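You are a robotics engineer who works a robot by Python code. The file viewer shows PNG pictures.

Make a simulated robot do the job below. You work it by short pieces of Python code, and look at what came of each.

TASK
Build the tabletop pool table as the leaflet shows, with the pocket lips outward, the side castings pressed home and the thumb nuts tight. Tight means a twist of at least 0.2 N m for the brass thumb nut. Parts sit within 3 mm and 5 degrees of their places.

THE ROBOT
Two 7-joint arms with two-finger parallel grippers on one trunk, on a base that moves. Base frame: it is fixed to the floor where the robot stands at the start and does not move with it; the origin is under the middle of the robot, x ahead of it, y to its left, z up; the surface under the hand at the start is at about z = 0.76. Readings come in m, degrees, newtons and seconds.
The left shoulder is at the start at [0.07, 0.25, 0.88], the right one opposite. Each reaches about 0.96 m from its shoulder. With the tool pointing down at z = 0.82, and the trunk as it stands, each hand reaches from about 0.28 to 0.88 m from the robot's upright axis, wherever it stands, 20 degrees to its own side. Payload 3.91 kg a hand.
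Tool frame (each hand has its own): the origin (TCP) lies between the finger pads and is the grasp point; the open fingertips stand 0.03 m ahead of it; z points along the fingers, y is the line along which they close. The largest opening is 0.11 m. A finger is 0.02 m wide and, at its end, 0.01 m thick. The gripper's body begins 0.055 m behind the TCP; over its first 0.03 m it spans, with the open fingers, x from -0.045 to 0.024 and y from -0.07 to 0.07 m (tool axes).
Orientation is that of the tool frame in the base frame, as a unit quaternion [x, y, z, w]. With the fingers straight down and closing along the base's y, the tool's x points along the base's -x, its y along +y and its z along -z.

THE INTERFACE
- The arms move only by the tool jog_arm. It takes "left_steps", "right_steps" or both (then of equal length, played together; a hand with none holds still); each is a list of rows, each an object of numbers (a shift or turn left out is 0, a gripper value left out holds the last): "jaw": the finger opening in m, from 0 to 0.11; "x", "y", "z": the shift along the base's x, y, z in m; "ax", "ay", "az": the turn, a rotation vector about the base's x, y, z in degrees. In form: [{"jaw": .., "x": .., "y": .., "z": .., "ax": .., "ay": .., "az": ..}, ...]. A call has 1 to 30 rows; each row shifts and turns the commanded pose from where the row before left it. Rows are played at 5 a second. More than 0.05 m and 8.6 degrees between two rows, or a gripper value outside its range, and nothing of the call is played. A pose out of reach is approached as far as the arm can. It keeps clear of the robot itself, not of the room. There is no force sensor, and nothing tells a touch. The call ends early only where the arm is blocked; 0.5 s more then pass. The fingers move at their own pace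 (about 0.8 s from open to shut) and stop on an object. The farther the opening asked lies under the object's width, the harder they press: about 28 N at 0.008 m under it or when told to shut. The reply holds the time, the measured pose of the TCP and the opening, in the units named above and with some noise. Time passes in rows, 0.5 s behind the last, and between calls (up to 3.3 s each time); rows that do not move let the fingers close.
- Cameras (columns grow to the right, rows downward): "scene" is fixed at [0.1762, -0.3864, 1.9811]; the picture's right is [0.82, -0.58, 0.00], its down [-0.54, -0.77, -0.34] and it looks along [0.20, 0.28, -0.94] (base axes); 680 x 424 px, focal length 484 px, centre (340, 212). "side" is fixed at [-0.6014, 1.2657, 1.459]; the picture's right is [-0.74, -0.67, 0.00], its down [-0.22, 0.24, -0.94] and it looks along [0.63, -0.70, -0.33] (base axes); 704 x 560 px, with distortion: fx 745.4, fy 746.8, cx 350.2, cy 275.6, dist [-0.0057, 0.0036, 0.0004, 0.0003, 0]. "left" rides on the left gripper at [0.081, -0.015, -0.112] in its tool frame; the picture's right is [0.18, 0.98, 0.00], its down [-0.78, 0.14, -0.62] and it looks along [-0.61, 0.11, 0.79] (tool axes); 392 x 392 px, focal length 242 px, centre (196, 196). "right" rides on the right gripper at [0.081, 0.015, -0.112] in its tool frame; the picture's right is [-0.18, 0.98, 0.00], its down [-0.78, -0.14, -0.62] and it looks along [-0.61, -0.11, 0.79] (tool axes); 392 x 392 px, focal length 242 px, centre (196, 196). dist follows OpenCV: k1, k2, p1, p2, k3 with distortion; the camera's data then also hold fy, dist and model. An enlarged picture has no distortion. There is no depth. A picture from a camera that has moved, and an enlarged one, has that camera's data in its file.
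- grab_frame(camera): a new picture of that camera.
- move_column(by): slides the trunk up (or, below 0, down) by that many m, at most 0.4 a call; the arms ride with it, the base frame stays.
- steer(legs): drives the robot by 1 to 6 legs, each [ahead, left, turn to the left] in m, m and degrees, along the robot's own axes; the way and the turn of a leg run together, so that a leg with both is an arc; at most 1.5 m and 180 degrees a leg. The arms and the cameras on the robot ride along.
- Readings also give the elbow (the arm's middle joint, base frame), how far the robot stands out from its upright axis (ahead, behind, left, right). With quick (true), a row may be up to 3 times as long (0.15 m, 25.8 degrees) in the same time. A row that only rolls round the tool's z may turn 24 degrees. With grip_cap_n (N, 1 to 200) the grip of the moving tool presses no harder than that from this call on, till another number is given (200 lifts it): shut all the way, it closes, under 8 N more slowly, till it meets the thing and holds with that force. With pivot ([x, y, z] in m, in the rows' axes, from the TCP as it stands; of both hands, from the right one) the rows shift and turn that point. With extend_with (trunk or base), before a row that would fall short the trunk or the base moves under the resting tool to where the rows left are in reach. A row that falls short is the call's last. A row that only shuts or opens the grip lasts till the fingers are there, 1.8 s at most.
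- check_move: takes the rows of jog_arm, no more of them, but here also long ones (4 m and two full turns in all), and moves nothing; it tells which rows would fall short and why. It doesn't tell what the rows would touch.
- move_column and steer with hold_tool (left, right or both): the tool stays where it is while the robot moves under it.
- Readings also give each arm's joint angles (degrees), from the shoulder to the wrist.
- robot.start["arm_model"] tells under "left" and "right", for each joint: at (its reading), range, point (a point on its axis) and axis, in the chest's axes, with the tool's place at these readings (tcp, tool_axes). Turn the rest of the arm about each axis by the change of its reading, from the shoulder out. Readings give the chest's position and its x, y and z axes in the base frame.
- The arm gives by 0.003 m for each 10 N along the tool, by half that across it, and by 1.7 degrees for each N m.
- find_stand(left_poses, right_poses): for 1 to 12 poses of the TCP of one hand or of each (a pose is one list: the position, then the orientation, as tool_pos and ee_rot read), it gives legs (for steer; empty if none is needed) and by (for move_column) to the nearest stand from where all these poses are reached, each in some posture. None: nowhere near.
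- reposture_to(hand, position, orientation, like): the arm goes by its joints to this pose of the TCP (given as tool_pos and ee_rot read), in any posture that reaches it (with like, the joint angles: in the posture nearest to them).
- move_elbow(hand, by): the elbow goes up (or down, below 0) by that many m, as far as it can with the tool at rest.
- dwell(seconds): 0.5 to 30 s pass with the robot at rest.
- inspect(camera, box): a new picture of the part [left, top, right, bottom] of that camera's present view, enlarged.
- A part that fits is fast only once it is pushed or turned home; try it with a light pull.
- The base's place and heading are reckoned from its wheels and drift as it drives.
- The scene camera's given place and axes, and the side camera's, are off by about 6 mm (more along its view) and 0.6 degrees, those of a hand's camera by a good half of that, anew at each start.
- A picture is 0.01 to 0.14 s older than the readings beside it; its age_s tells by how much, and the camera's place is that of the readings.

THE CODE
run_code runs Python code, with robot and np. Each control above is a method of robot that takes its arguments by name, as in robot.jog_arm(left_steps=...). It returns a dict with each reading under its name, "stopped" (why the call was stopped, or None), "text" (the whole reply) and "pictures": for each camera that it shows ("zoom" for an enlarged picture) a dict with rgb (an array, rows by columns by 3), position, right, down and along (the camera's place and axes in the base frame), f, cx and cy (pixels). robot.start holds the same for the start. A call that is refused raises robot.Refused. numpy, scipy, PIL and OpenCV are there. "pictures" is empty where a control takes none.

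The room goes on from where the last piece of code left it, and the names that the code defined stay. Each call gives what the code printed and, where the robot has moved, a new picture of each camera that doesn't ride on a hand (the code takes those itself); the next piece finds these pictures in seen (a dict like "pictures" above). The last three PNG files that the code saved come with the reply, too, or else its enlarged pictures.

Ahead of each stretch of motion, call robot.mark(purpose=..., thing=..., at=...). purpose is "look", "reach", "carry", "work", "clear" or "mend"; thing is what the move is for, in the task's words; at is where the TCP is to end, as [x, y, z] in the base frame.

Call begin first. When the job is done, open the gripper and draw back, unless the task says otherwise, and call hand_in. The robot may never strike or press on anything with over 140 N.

Request:
begin()

```text
The code runs in /workdir/runs/start0.
time_s: 0.0
left_tool_pos: [0.408, 0.3405, 1.134]
left_ee_rot: [0.0, 1.0, 0.0, -0.001]
left_finger_gap: 0.11
left_joint angles: [168.2, 47.4, -127.1, 91.9, 138.4, -115.3, 38.6]
left_elbow: [0.1357, 0.5332, 1.1571]
right_tool_pos: [0.5744, -0.056, 1.0829]
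right_ee_rot: [0.001, 1.0, -0.001, -0.001]
right_finger_gap: 0.1098
right_joint angles: [125.6, 14.8, -85.1, 66.2, -61.9, 115.2, -120.6]
right_elbow: [0.3883, -0.3352, 1.1076]
trunk travel left (down, up): [-0.315, 0.625]
robot x, y, heading: [0.0005, 0.0022, -0.0]
stands out: [0.63, 0.29, 0.621, 0.408]
chest position: [0.0034, 0.0006, 0.8788]
chest axes: [[1.0, 0.0, -0.0033], [0.0, 1.0, -0.001], [0.0033, 0.001, 1.0]]
at 0 s; pictures: scene, side
```

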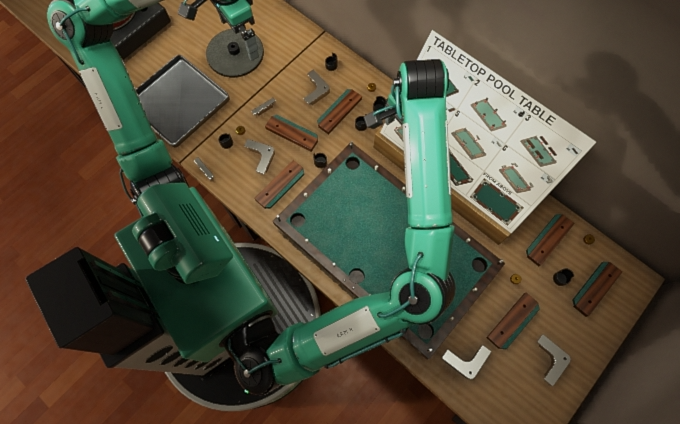

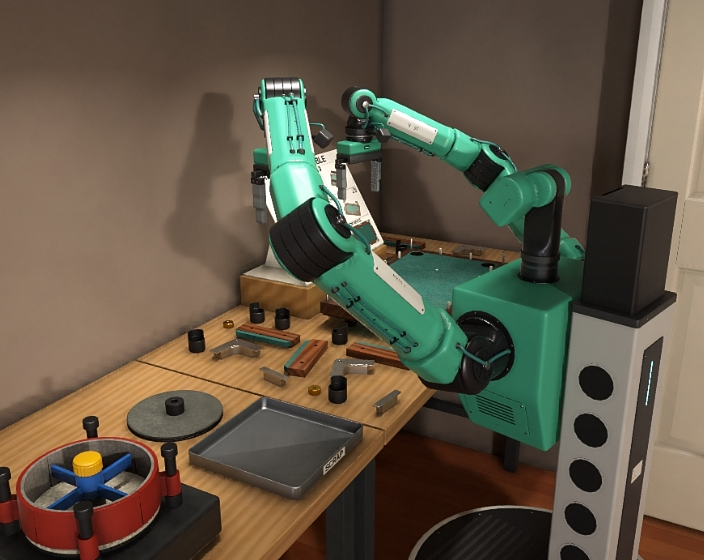

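```python
from PIL import Image
import cv2, os
print(os.getcwd())
print(robot.start.keys())
def save(p,name,scale=1):
    im=Image.fromarray(np.asarray(p['rgb'] if isinstance(p,dict) else p).astype(np.uint8))
    if scale!=1: im=im.resize((int(im.width*scale),int(im.height*scale)),Image.LANCZOS)
    im.save(name)
r=robot.inspect(camera='scene',box=[380,20,610,240])
print(r['text']); print({k:(v if k!='rgb' else v.shape) for k,v in r['pictures']['zoom'].items()})
save(r['pictures']['zoom'],'a.png')
for h in ['left','right']:
    r=robot.grab_frame(camera=h); save(r['pictures'][h],h+'.png',2); print(r['text'])
print(robot.start['arm_model'])
```

```text
/workdir/runs/start0
dict_keys(['stopped', 'text', 'time_s', 'left_tool_pos', 'left_ee_rot', 'left_finger_gap', 'left_joint angles', 'left_elbow', 'right_tool_pos', 'right_ee_rot', 'right_finger_gap', 'right_joint angles', 'right_elbow', 'trunk travel left (down, up)', 'robot x, y, heading', 'stands out', 'chest position', 'chest axes', 'pictures', 'arm_model'])
1.93 times; it has an f, cx and cy of its own
{'position': array([ 0.1762, -0.3864,  1.9811]), 'right': array([ 0.8155, -0.5788,  0.    ]), 'down': array([-0.5444, -0.7672, -0.3392]), 'along': array([ 0.1963,  0.2766, -0.9407]), 'f': 933.3, 'cx': 41.3, 'cy': 370.0, 'age_s': 0.054, 'rgb': (424, 680, 3)}
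taken
taken
{'left': {'at': [168.17, 47.41, -127.11, 91.93, 138.44, -115.27, 38.6], 'range': [[-66.0, 170.0], [-23.0, 147.0], [-147.0, 147.0], [2.0, 144.0], [-164.0, 164.0], [-115.0, 115.0], [-172.0, 172.0]], 'point': [[0.0671, 0.1735, 0.0007], [0.0671, 0.2491, 0.0008], [0.0835, 0.3373, 0.0804], [0.1359, 0.5325, 0.2753], [0.2226, 0.48, 0.3398], [0.3998, 0.338, 0.448], [0.4001, 0.338, 0.393]], 'axis': [[0.0, -1.0, -0.001], [-0.9794, -0.0002, 0.2018], [-0.1366, -0.7355, -0.6636], [0.6914, 0.409, -0.5956], [-0.7045, 0.5646, -0.4301], [-0.6237, -0.7816, -0.0044], [-0.0055, -0.0012, 1.0]], 'slides': [False, False, False, False, False, False, False], 'tcp': [0.4009, 0.3382, 0.258], 'tool_axes': [[-1.0, -0.0002, -0.0055], [-0.0002, 1.0, 0.0012], [0.0055, 0.0012, -1.0]]}, 'right': {'at': [125.59, 14.78, -85.06, 66.24, -61.93, 115.16, -120.62], 'range': [[-66.0, 170.0], [-23.0, 147.0], [-147.0, 147.0], [2.0, 144.0], [-164.0, 164.0], [-115.0, 115.0], [-172.0, 172.0]], 'point': [[0.0671, -0.1753, 0.0004], [0.0671, -0.2509, 0.0003], [0.1613, -0.2816, 0.0681], [0.384, -0.3339, 0.2307], [0.4514, -0.2542, 0.29], [0.5668, -0.0584, 0.3979], [0.5671, -0.0583, 0.3429]], 'axis': [[0.0, -1.0, -0.001], [0.5847, 0.0008, -0.8113], [0.7844, -0.2557, 0.5651], [-0.6003, -0.0842, 0.7953], [0.4587, 0.7784, 0.4286], [-0.8606, 0.5093, -0.0041], [0.0055, 0.0012, -1.0]], 'slides': [False, False, False, False, False, False, False], 'tcp': [0.5679, -0.0582, 0.2079], 'tool_axes': [[-1.0, 0.0001, -0.0055], [0.0001, 1.0, 0.0012], [0.0055, 0.0012, -1.0]]}}
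at 0 s; pictures: a.png, left.png, right.png
```

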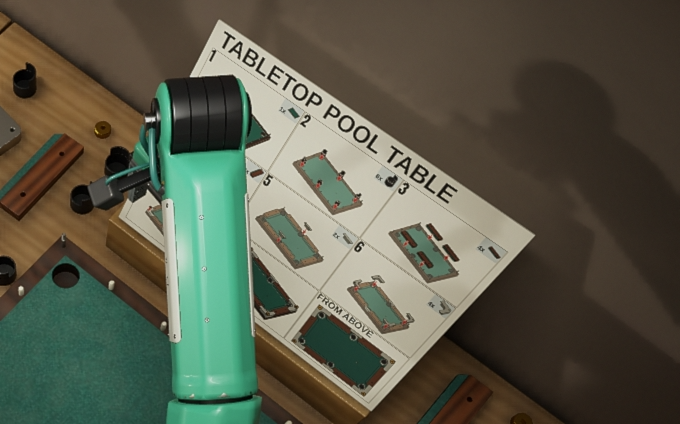

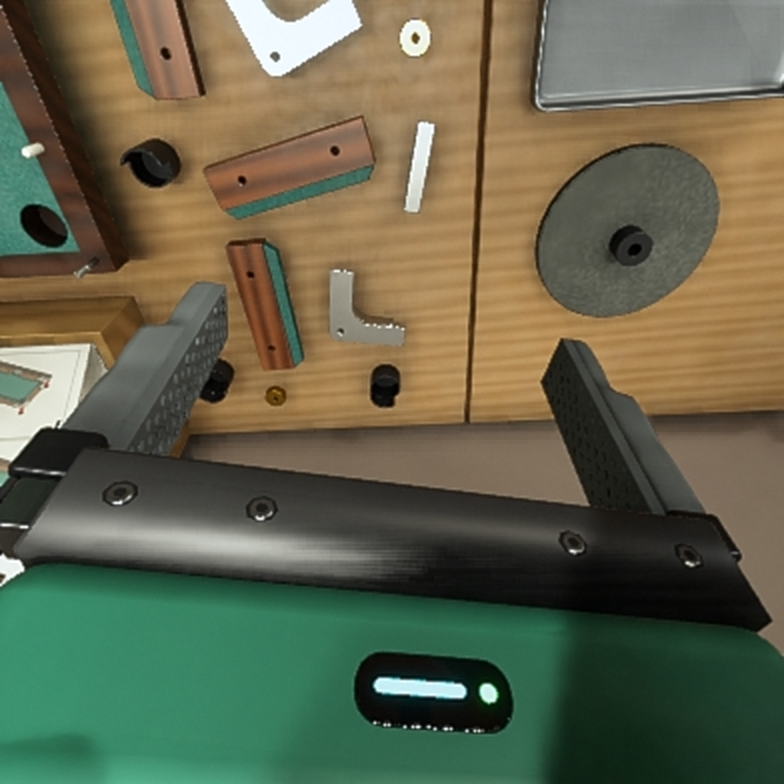

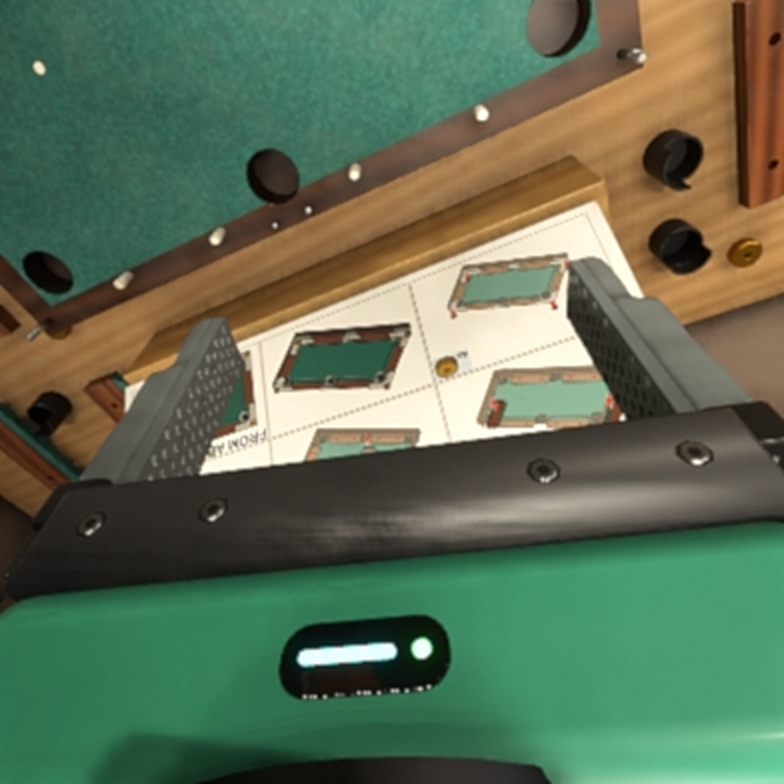

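```python
def zoom(cam,box,name=None,scale=1):
    r=robot.inspect(camera=cam,box=[int(b) for b in box]); p=r['pictures']['zoom']
    if name: save(p,name,scale)
    return p
zoom('scene',[455,75,568,145],'a.png',2)
zoom('scene',[445,110,558,180],'b.png',2)
zoom('scene',[445,160,558,230],'c.png',2)
```

```text
at 0 s; pictures: a.png, b.png, c.png
```

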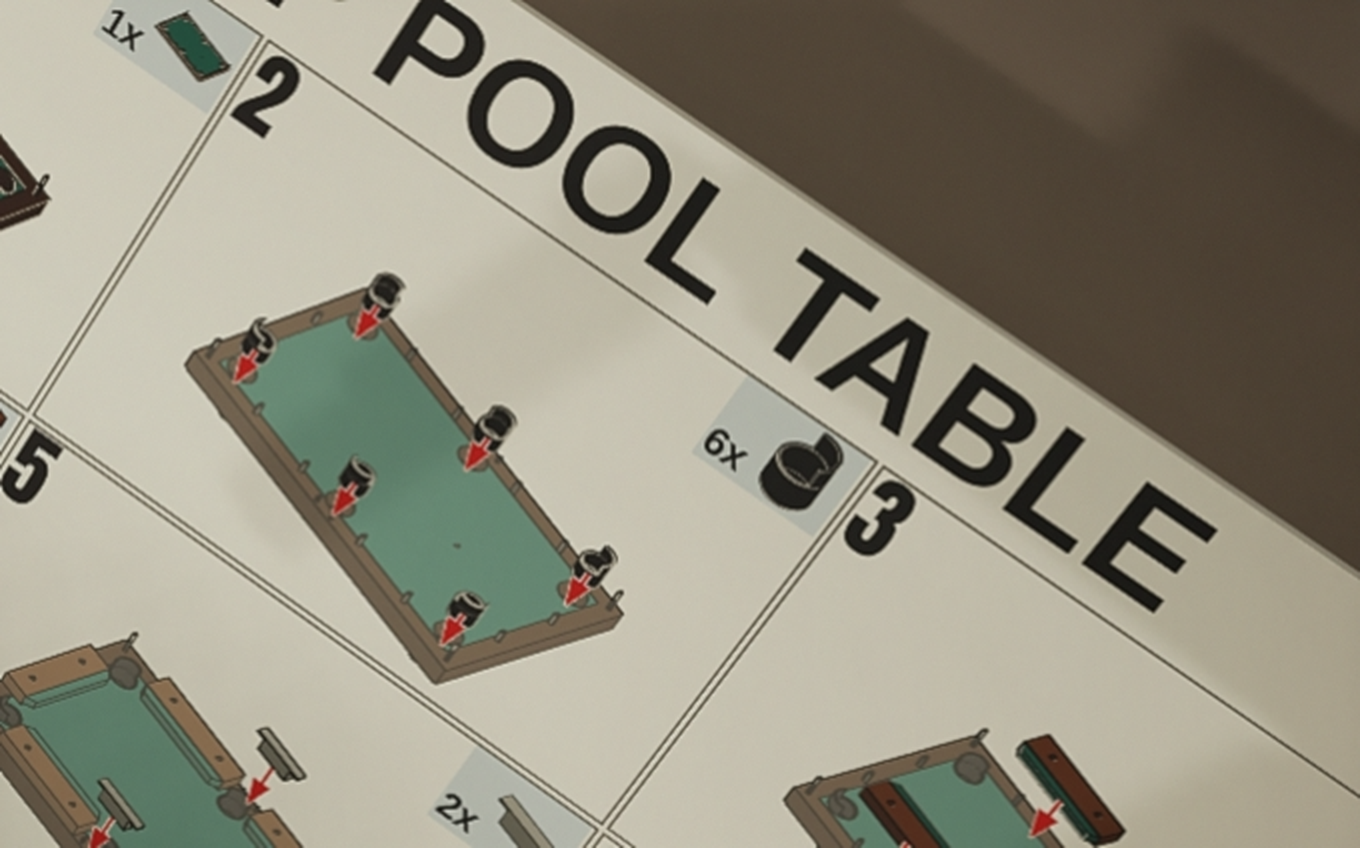

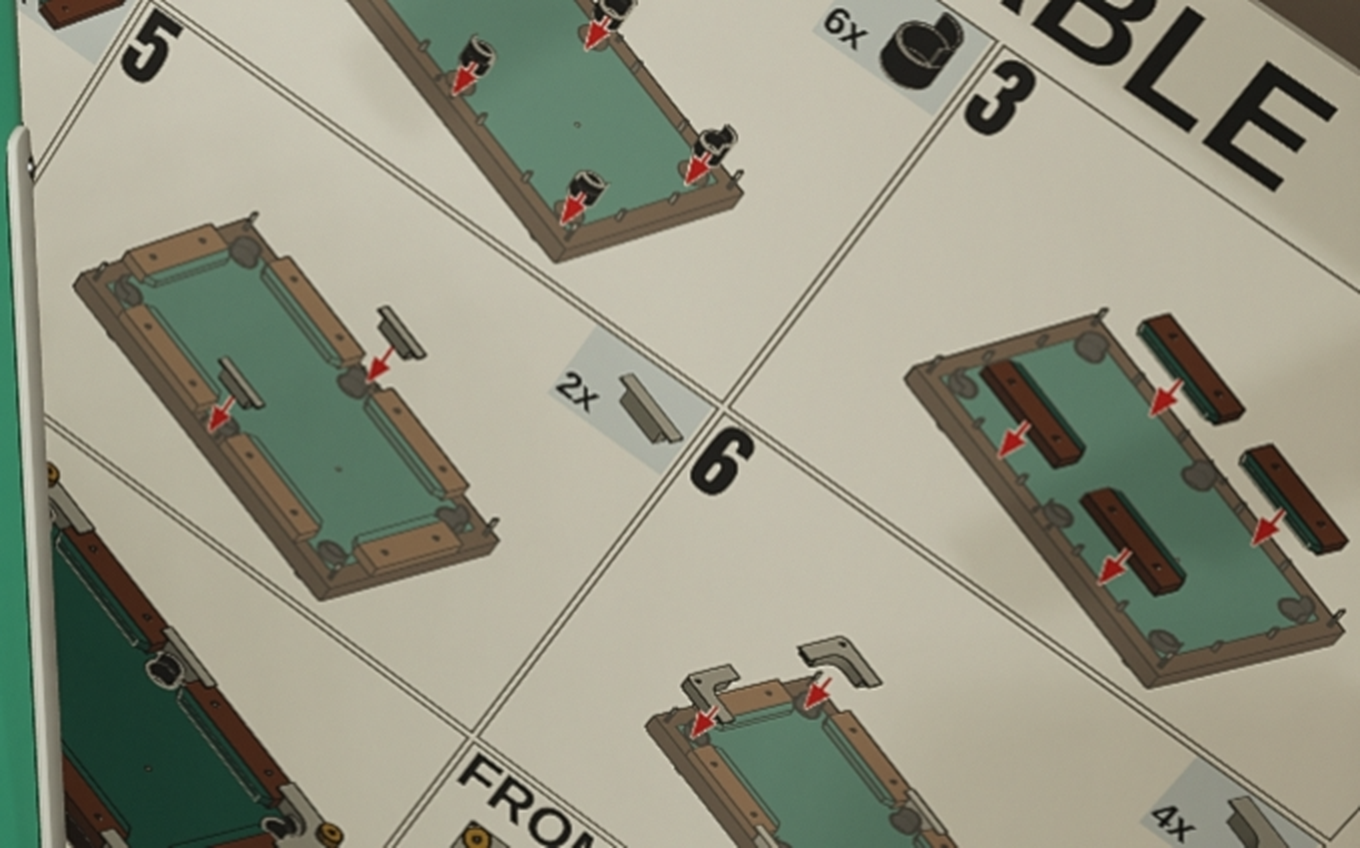

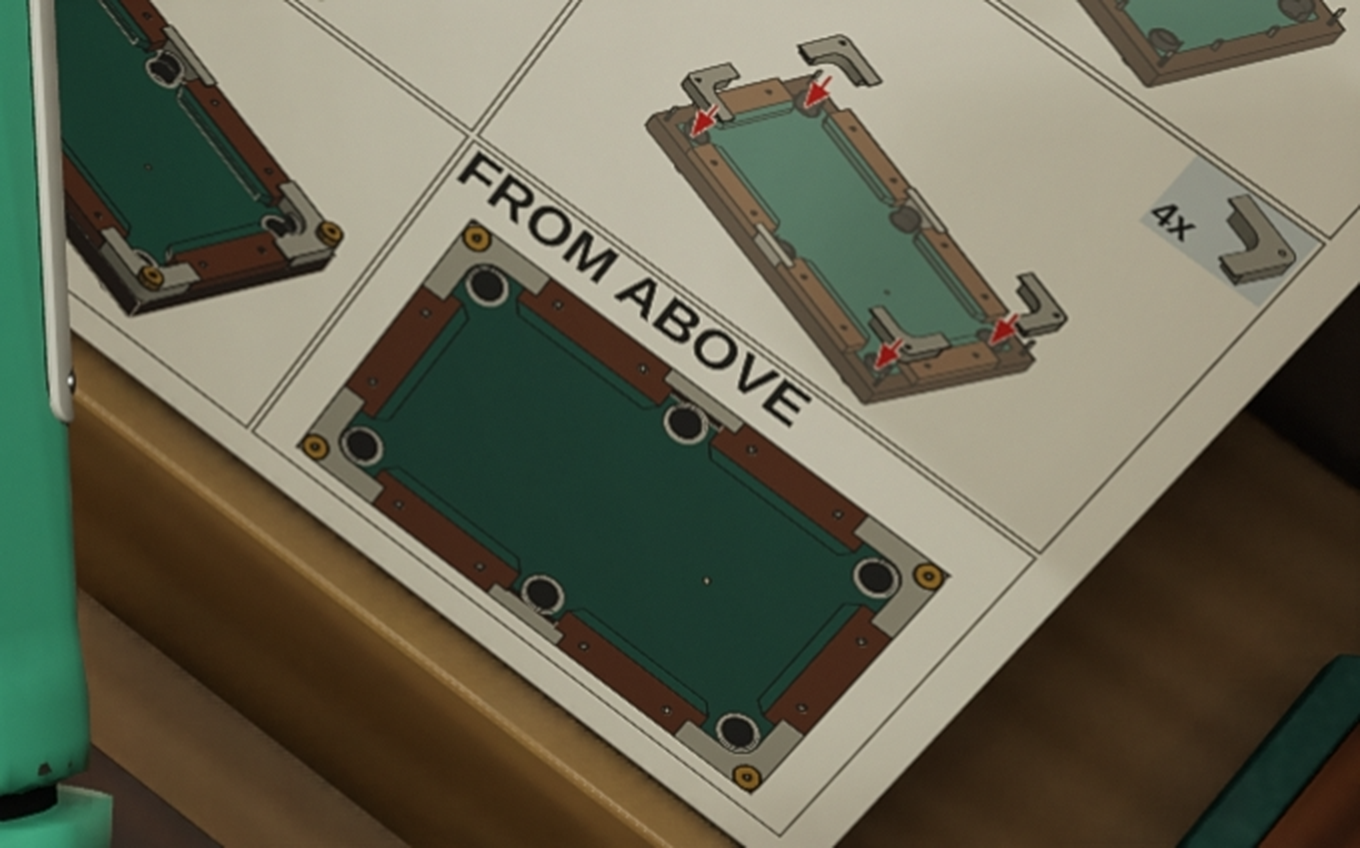

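```python
zoom('scene',[180,95,293,185],'a.png',2)
zoom('scene',[280,45,400,135],'b.png',2)
zoom('scene',[240,125,355,215],'c.png',2)
```

```text
at 0 s; pictures: a.png, b.png, c.png
```

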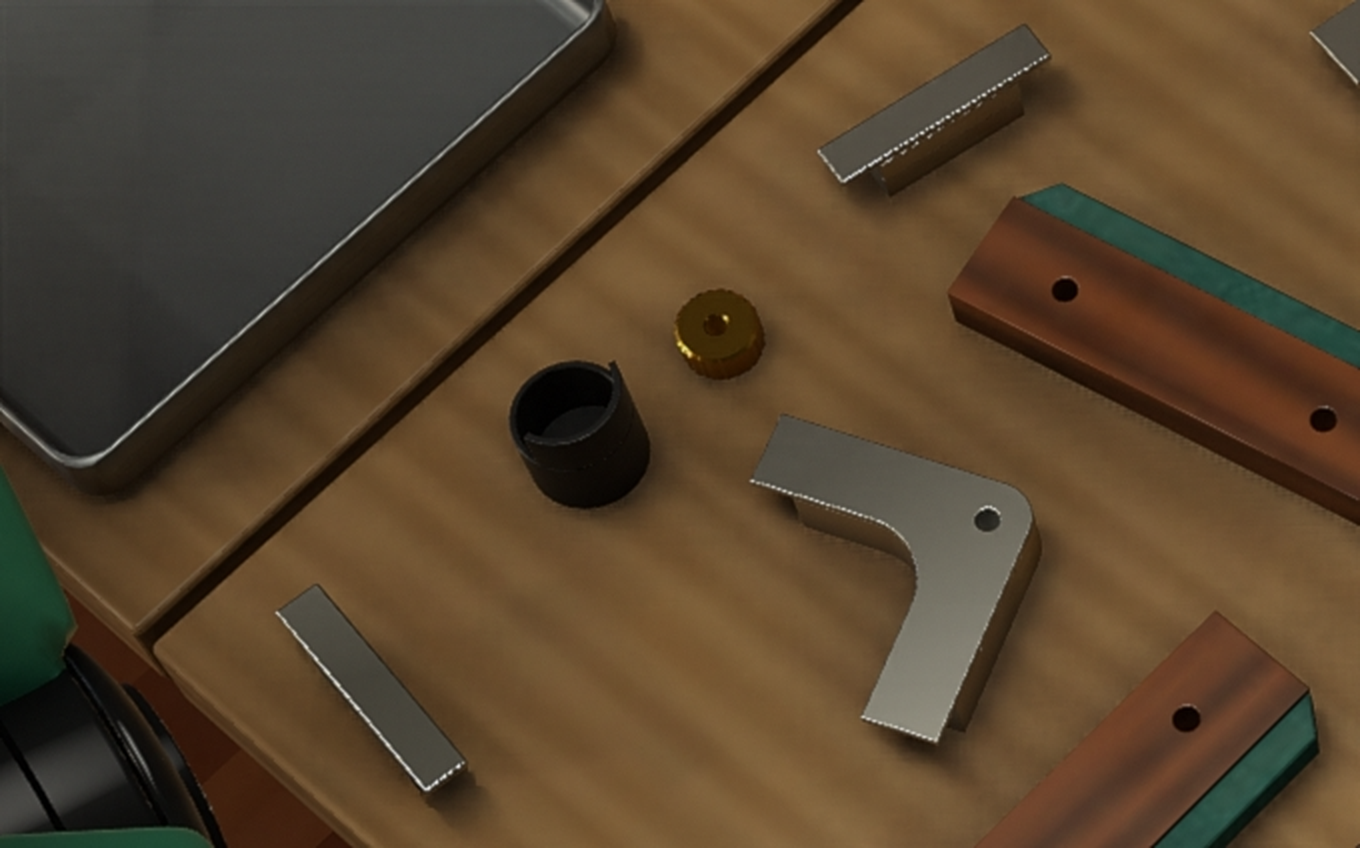

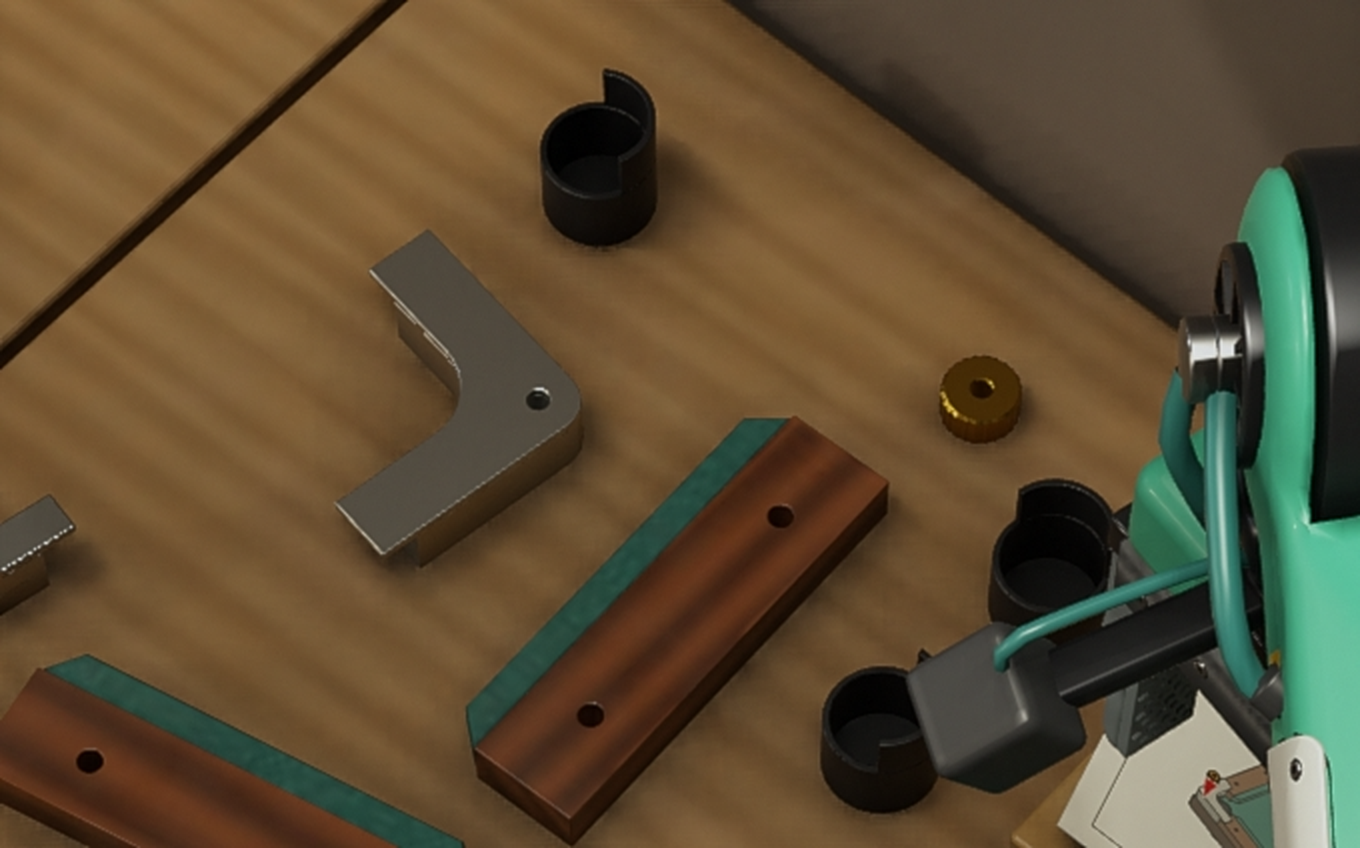

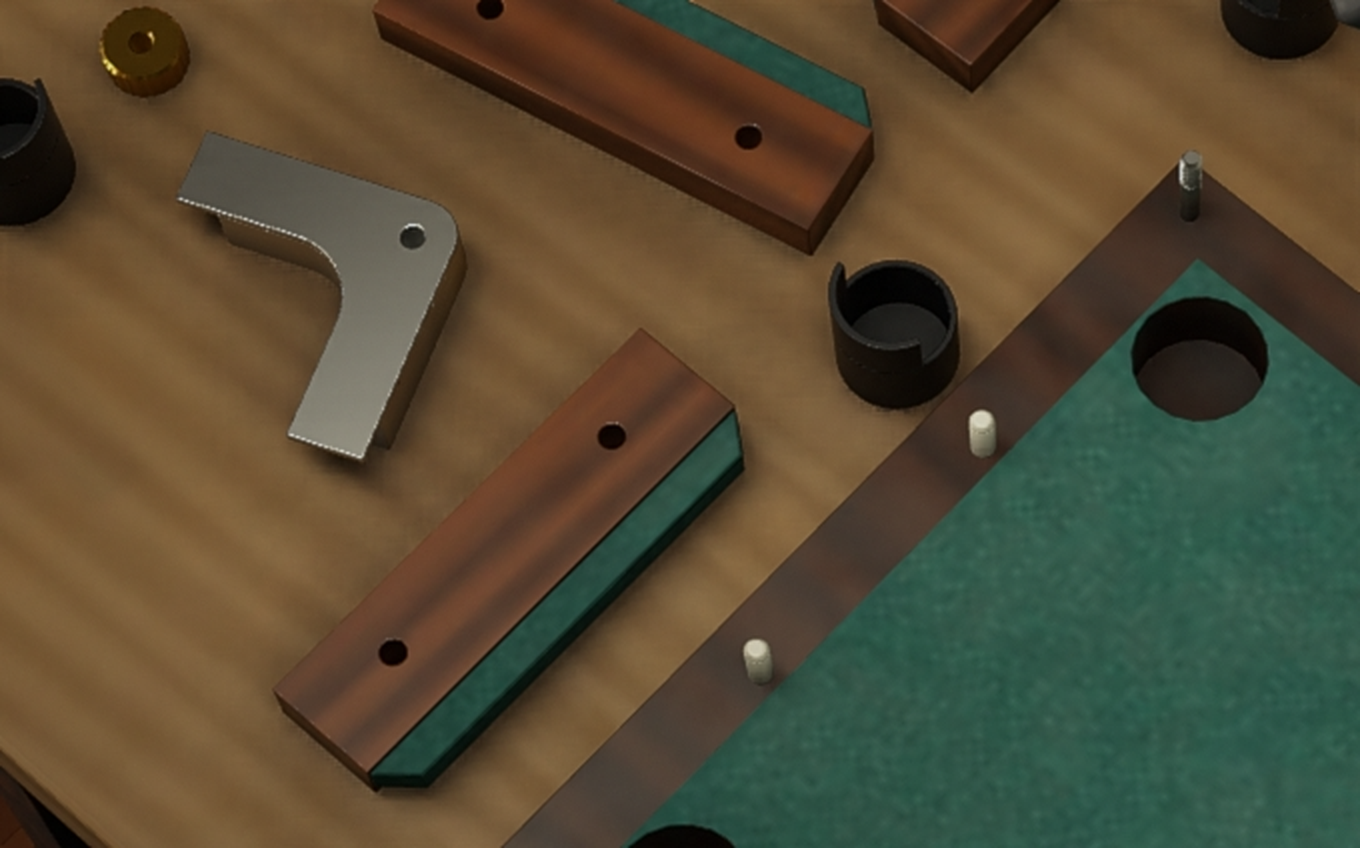

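```python
zoom('scene',[500,205,630,320],'a.png',2)
zoom('scene',[430,280,580,395],'b.png',2)
zoom('side',[180,290,420,430],'c.png',2)
```

```text
at 0 s; pictures: a.png, b.png, c.png
```

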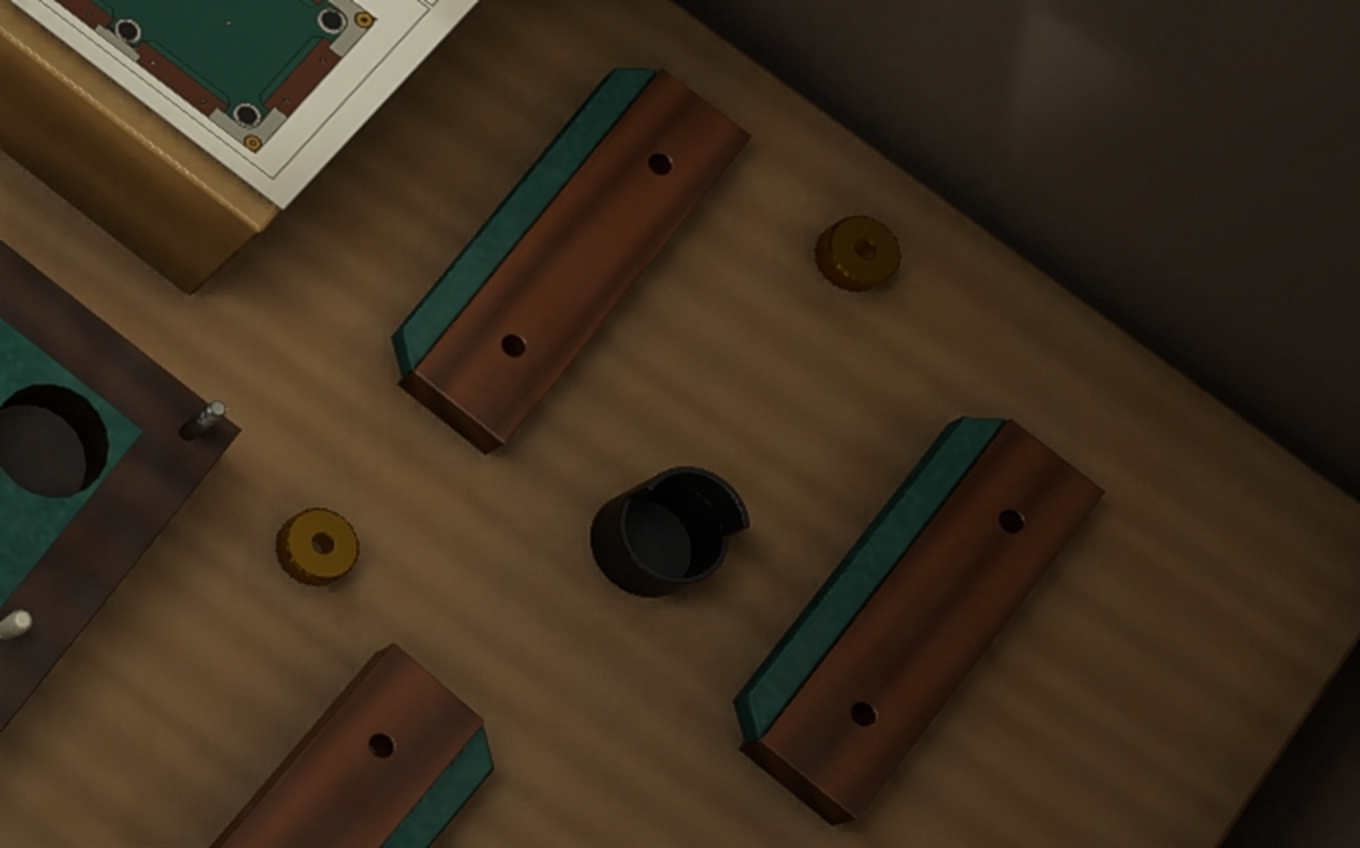

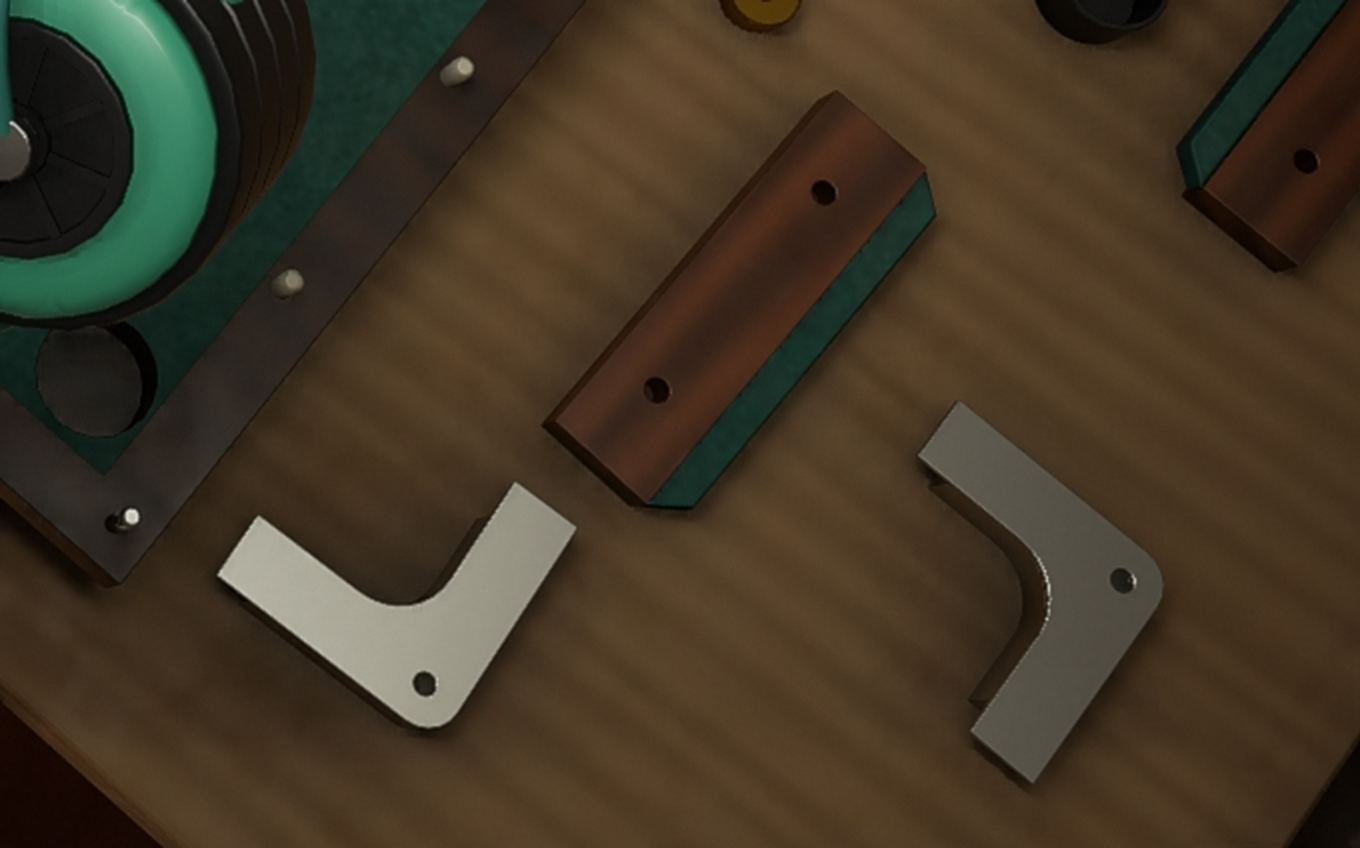

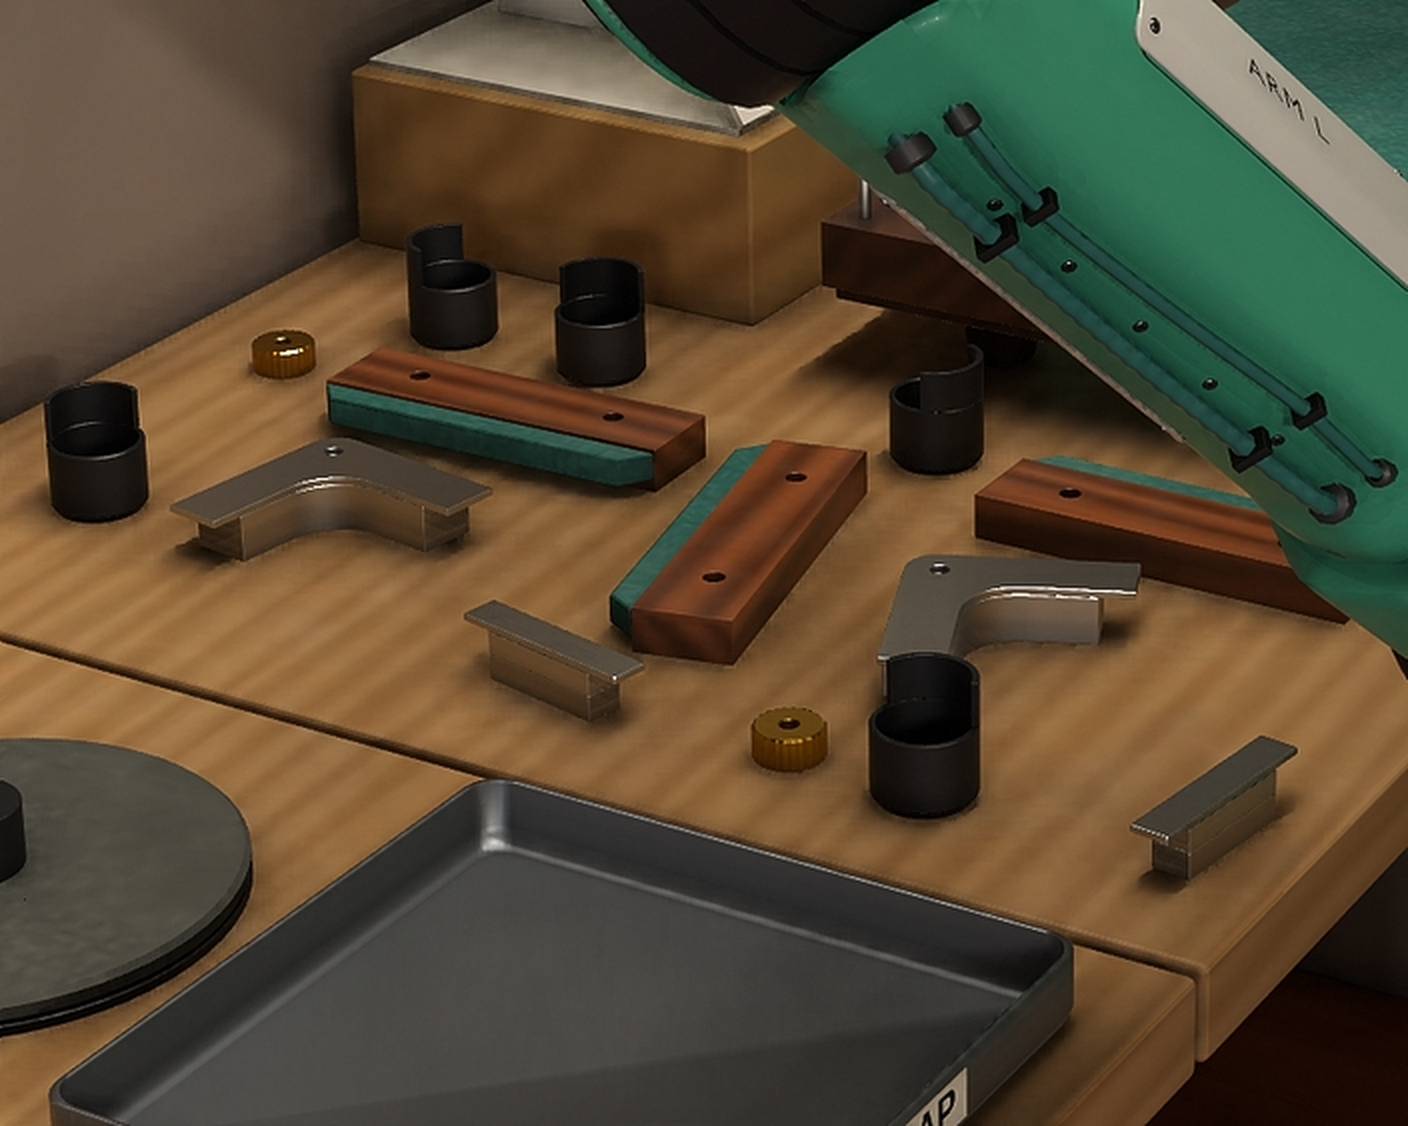

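```python
zoom('scene',[265,135,425,295],'a.png',2)
zoom('scene',[330,230,520,370],'b.png',2)
zoom('side',[380,225,520,320],'c.png',2)
```

```text
at 0 s; pictures: a.png, b.png, c.png
```

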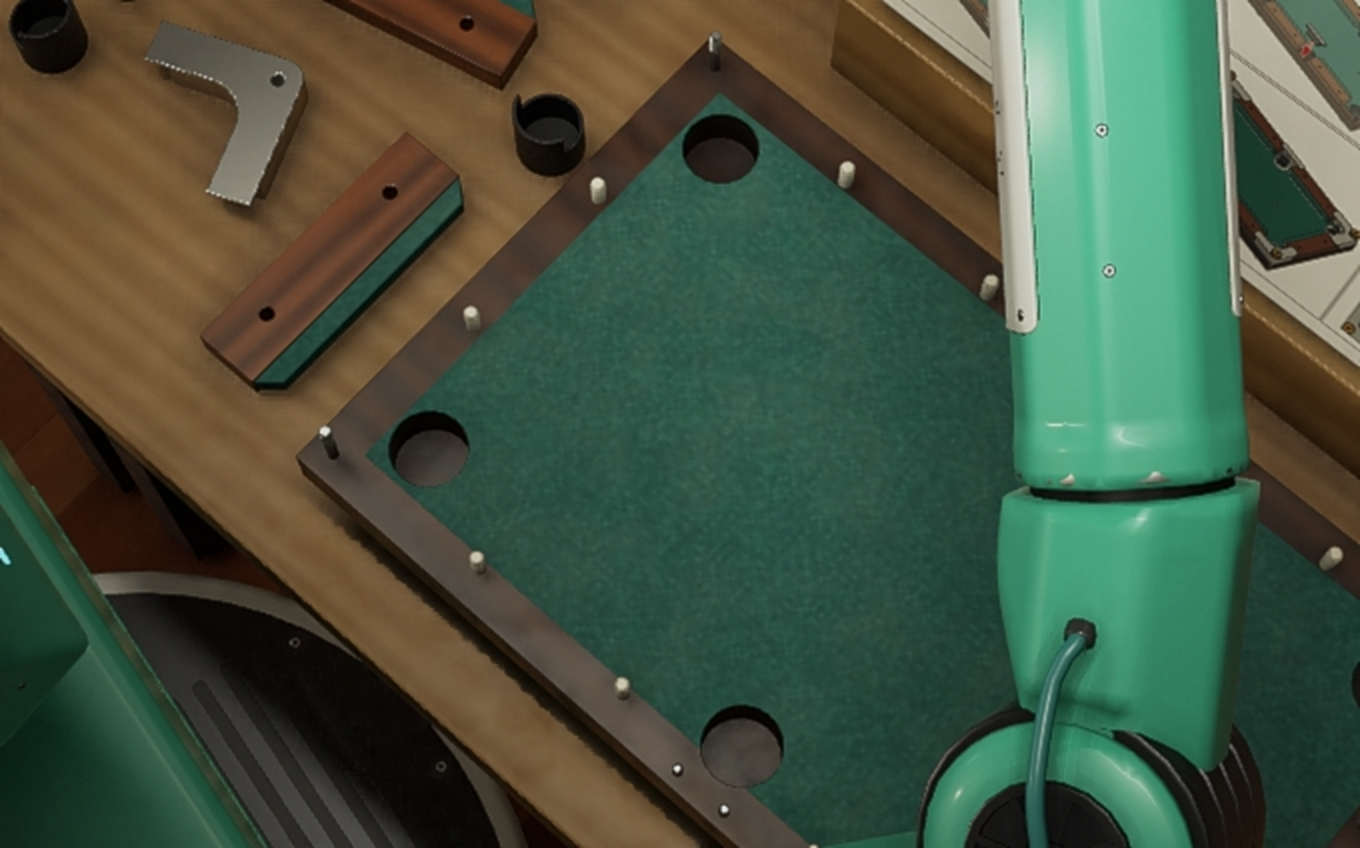

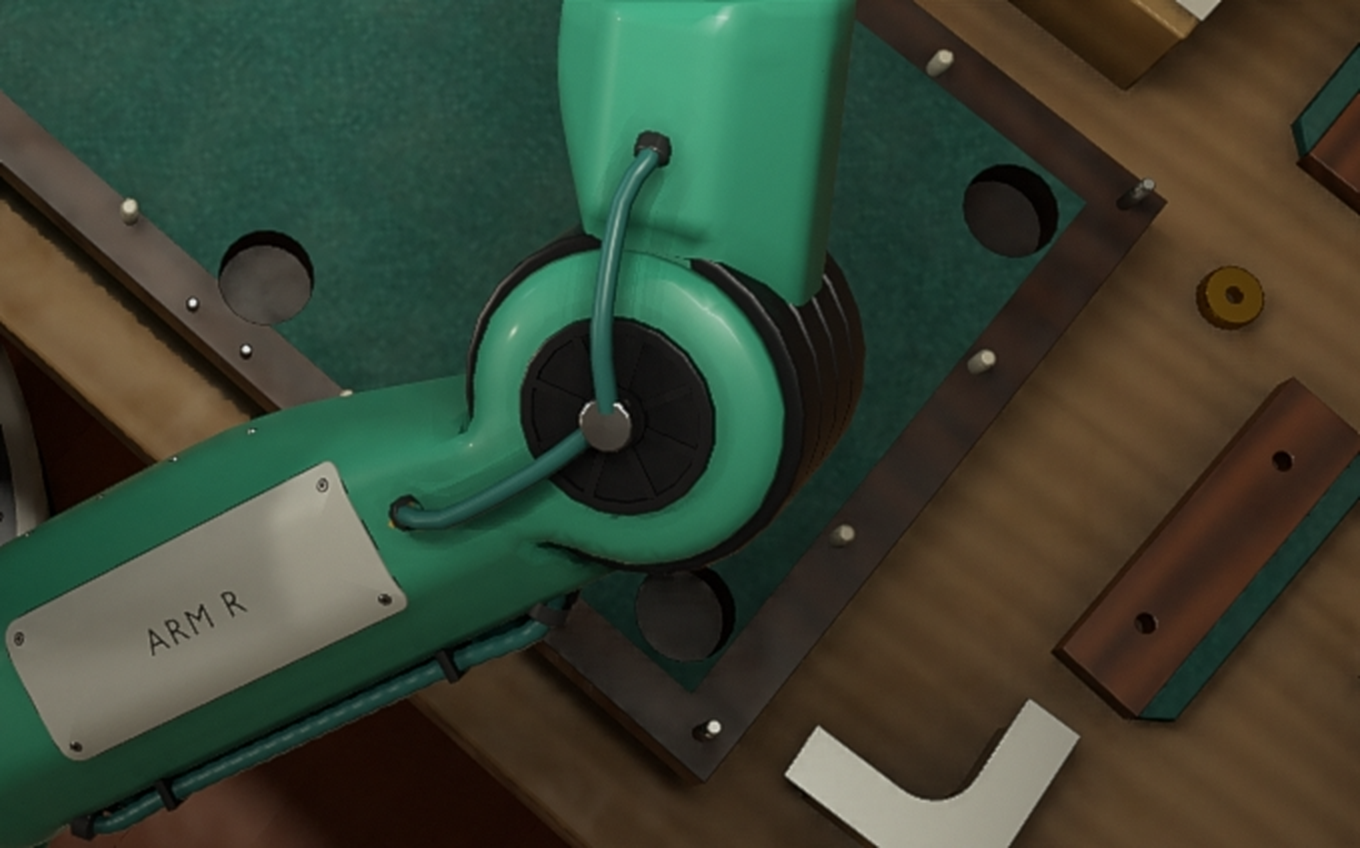

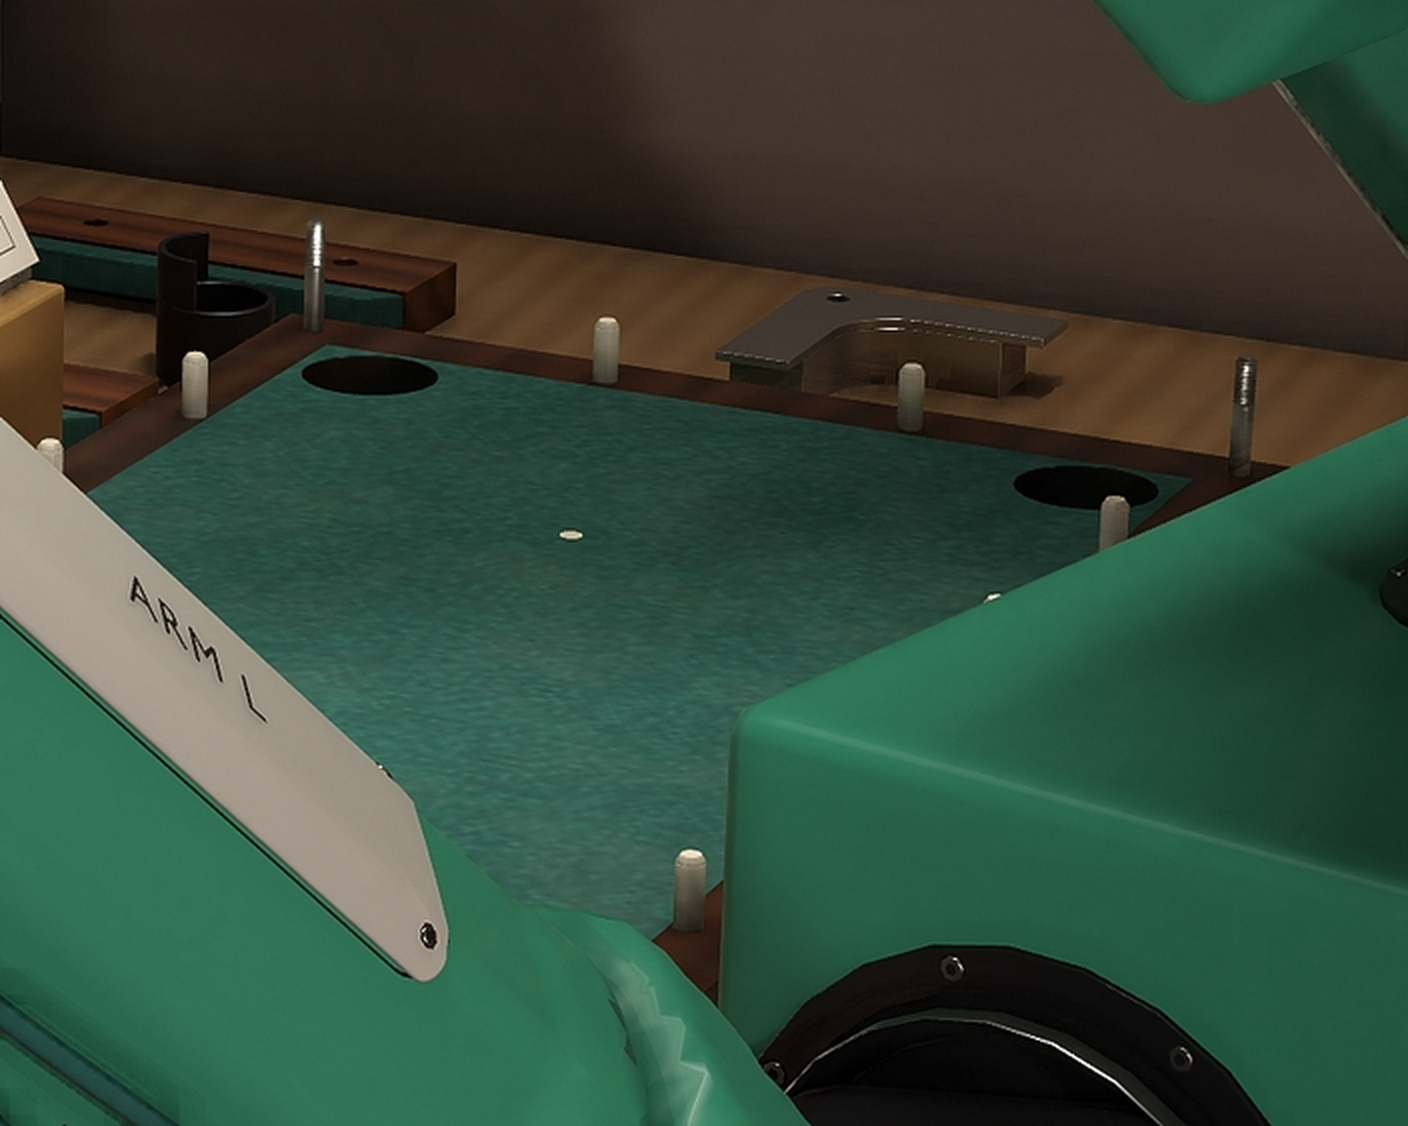

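```python
zoom('right',[200,110,310,220],'a.png',3)
zoom('right',[90,50,200,160],'b.png',3)
zoom('right',[120,130,220,230],'c.png',3)
```

```text
at 0 s; pictures: a.png, b.png, c.png
```

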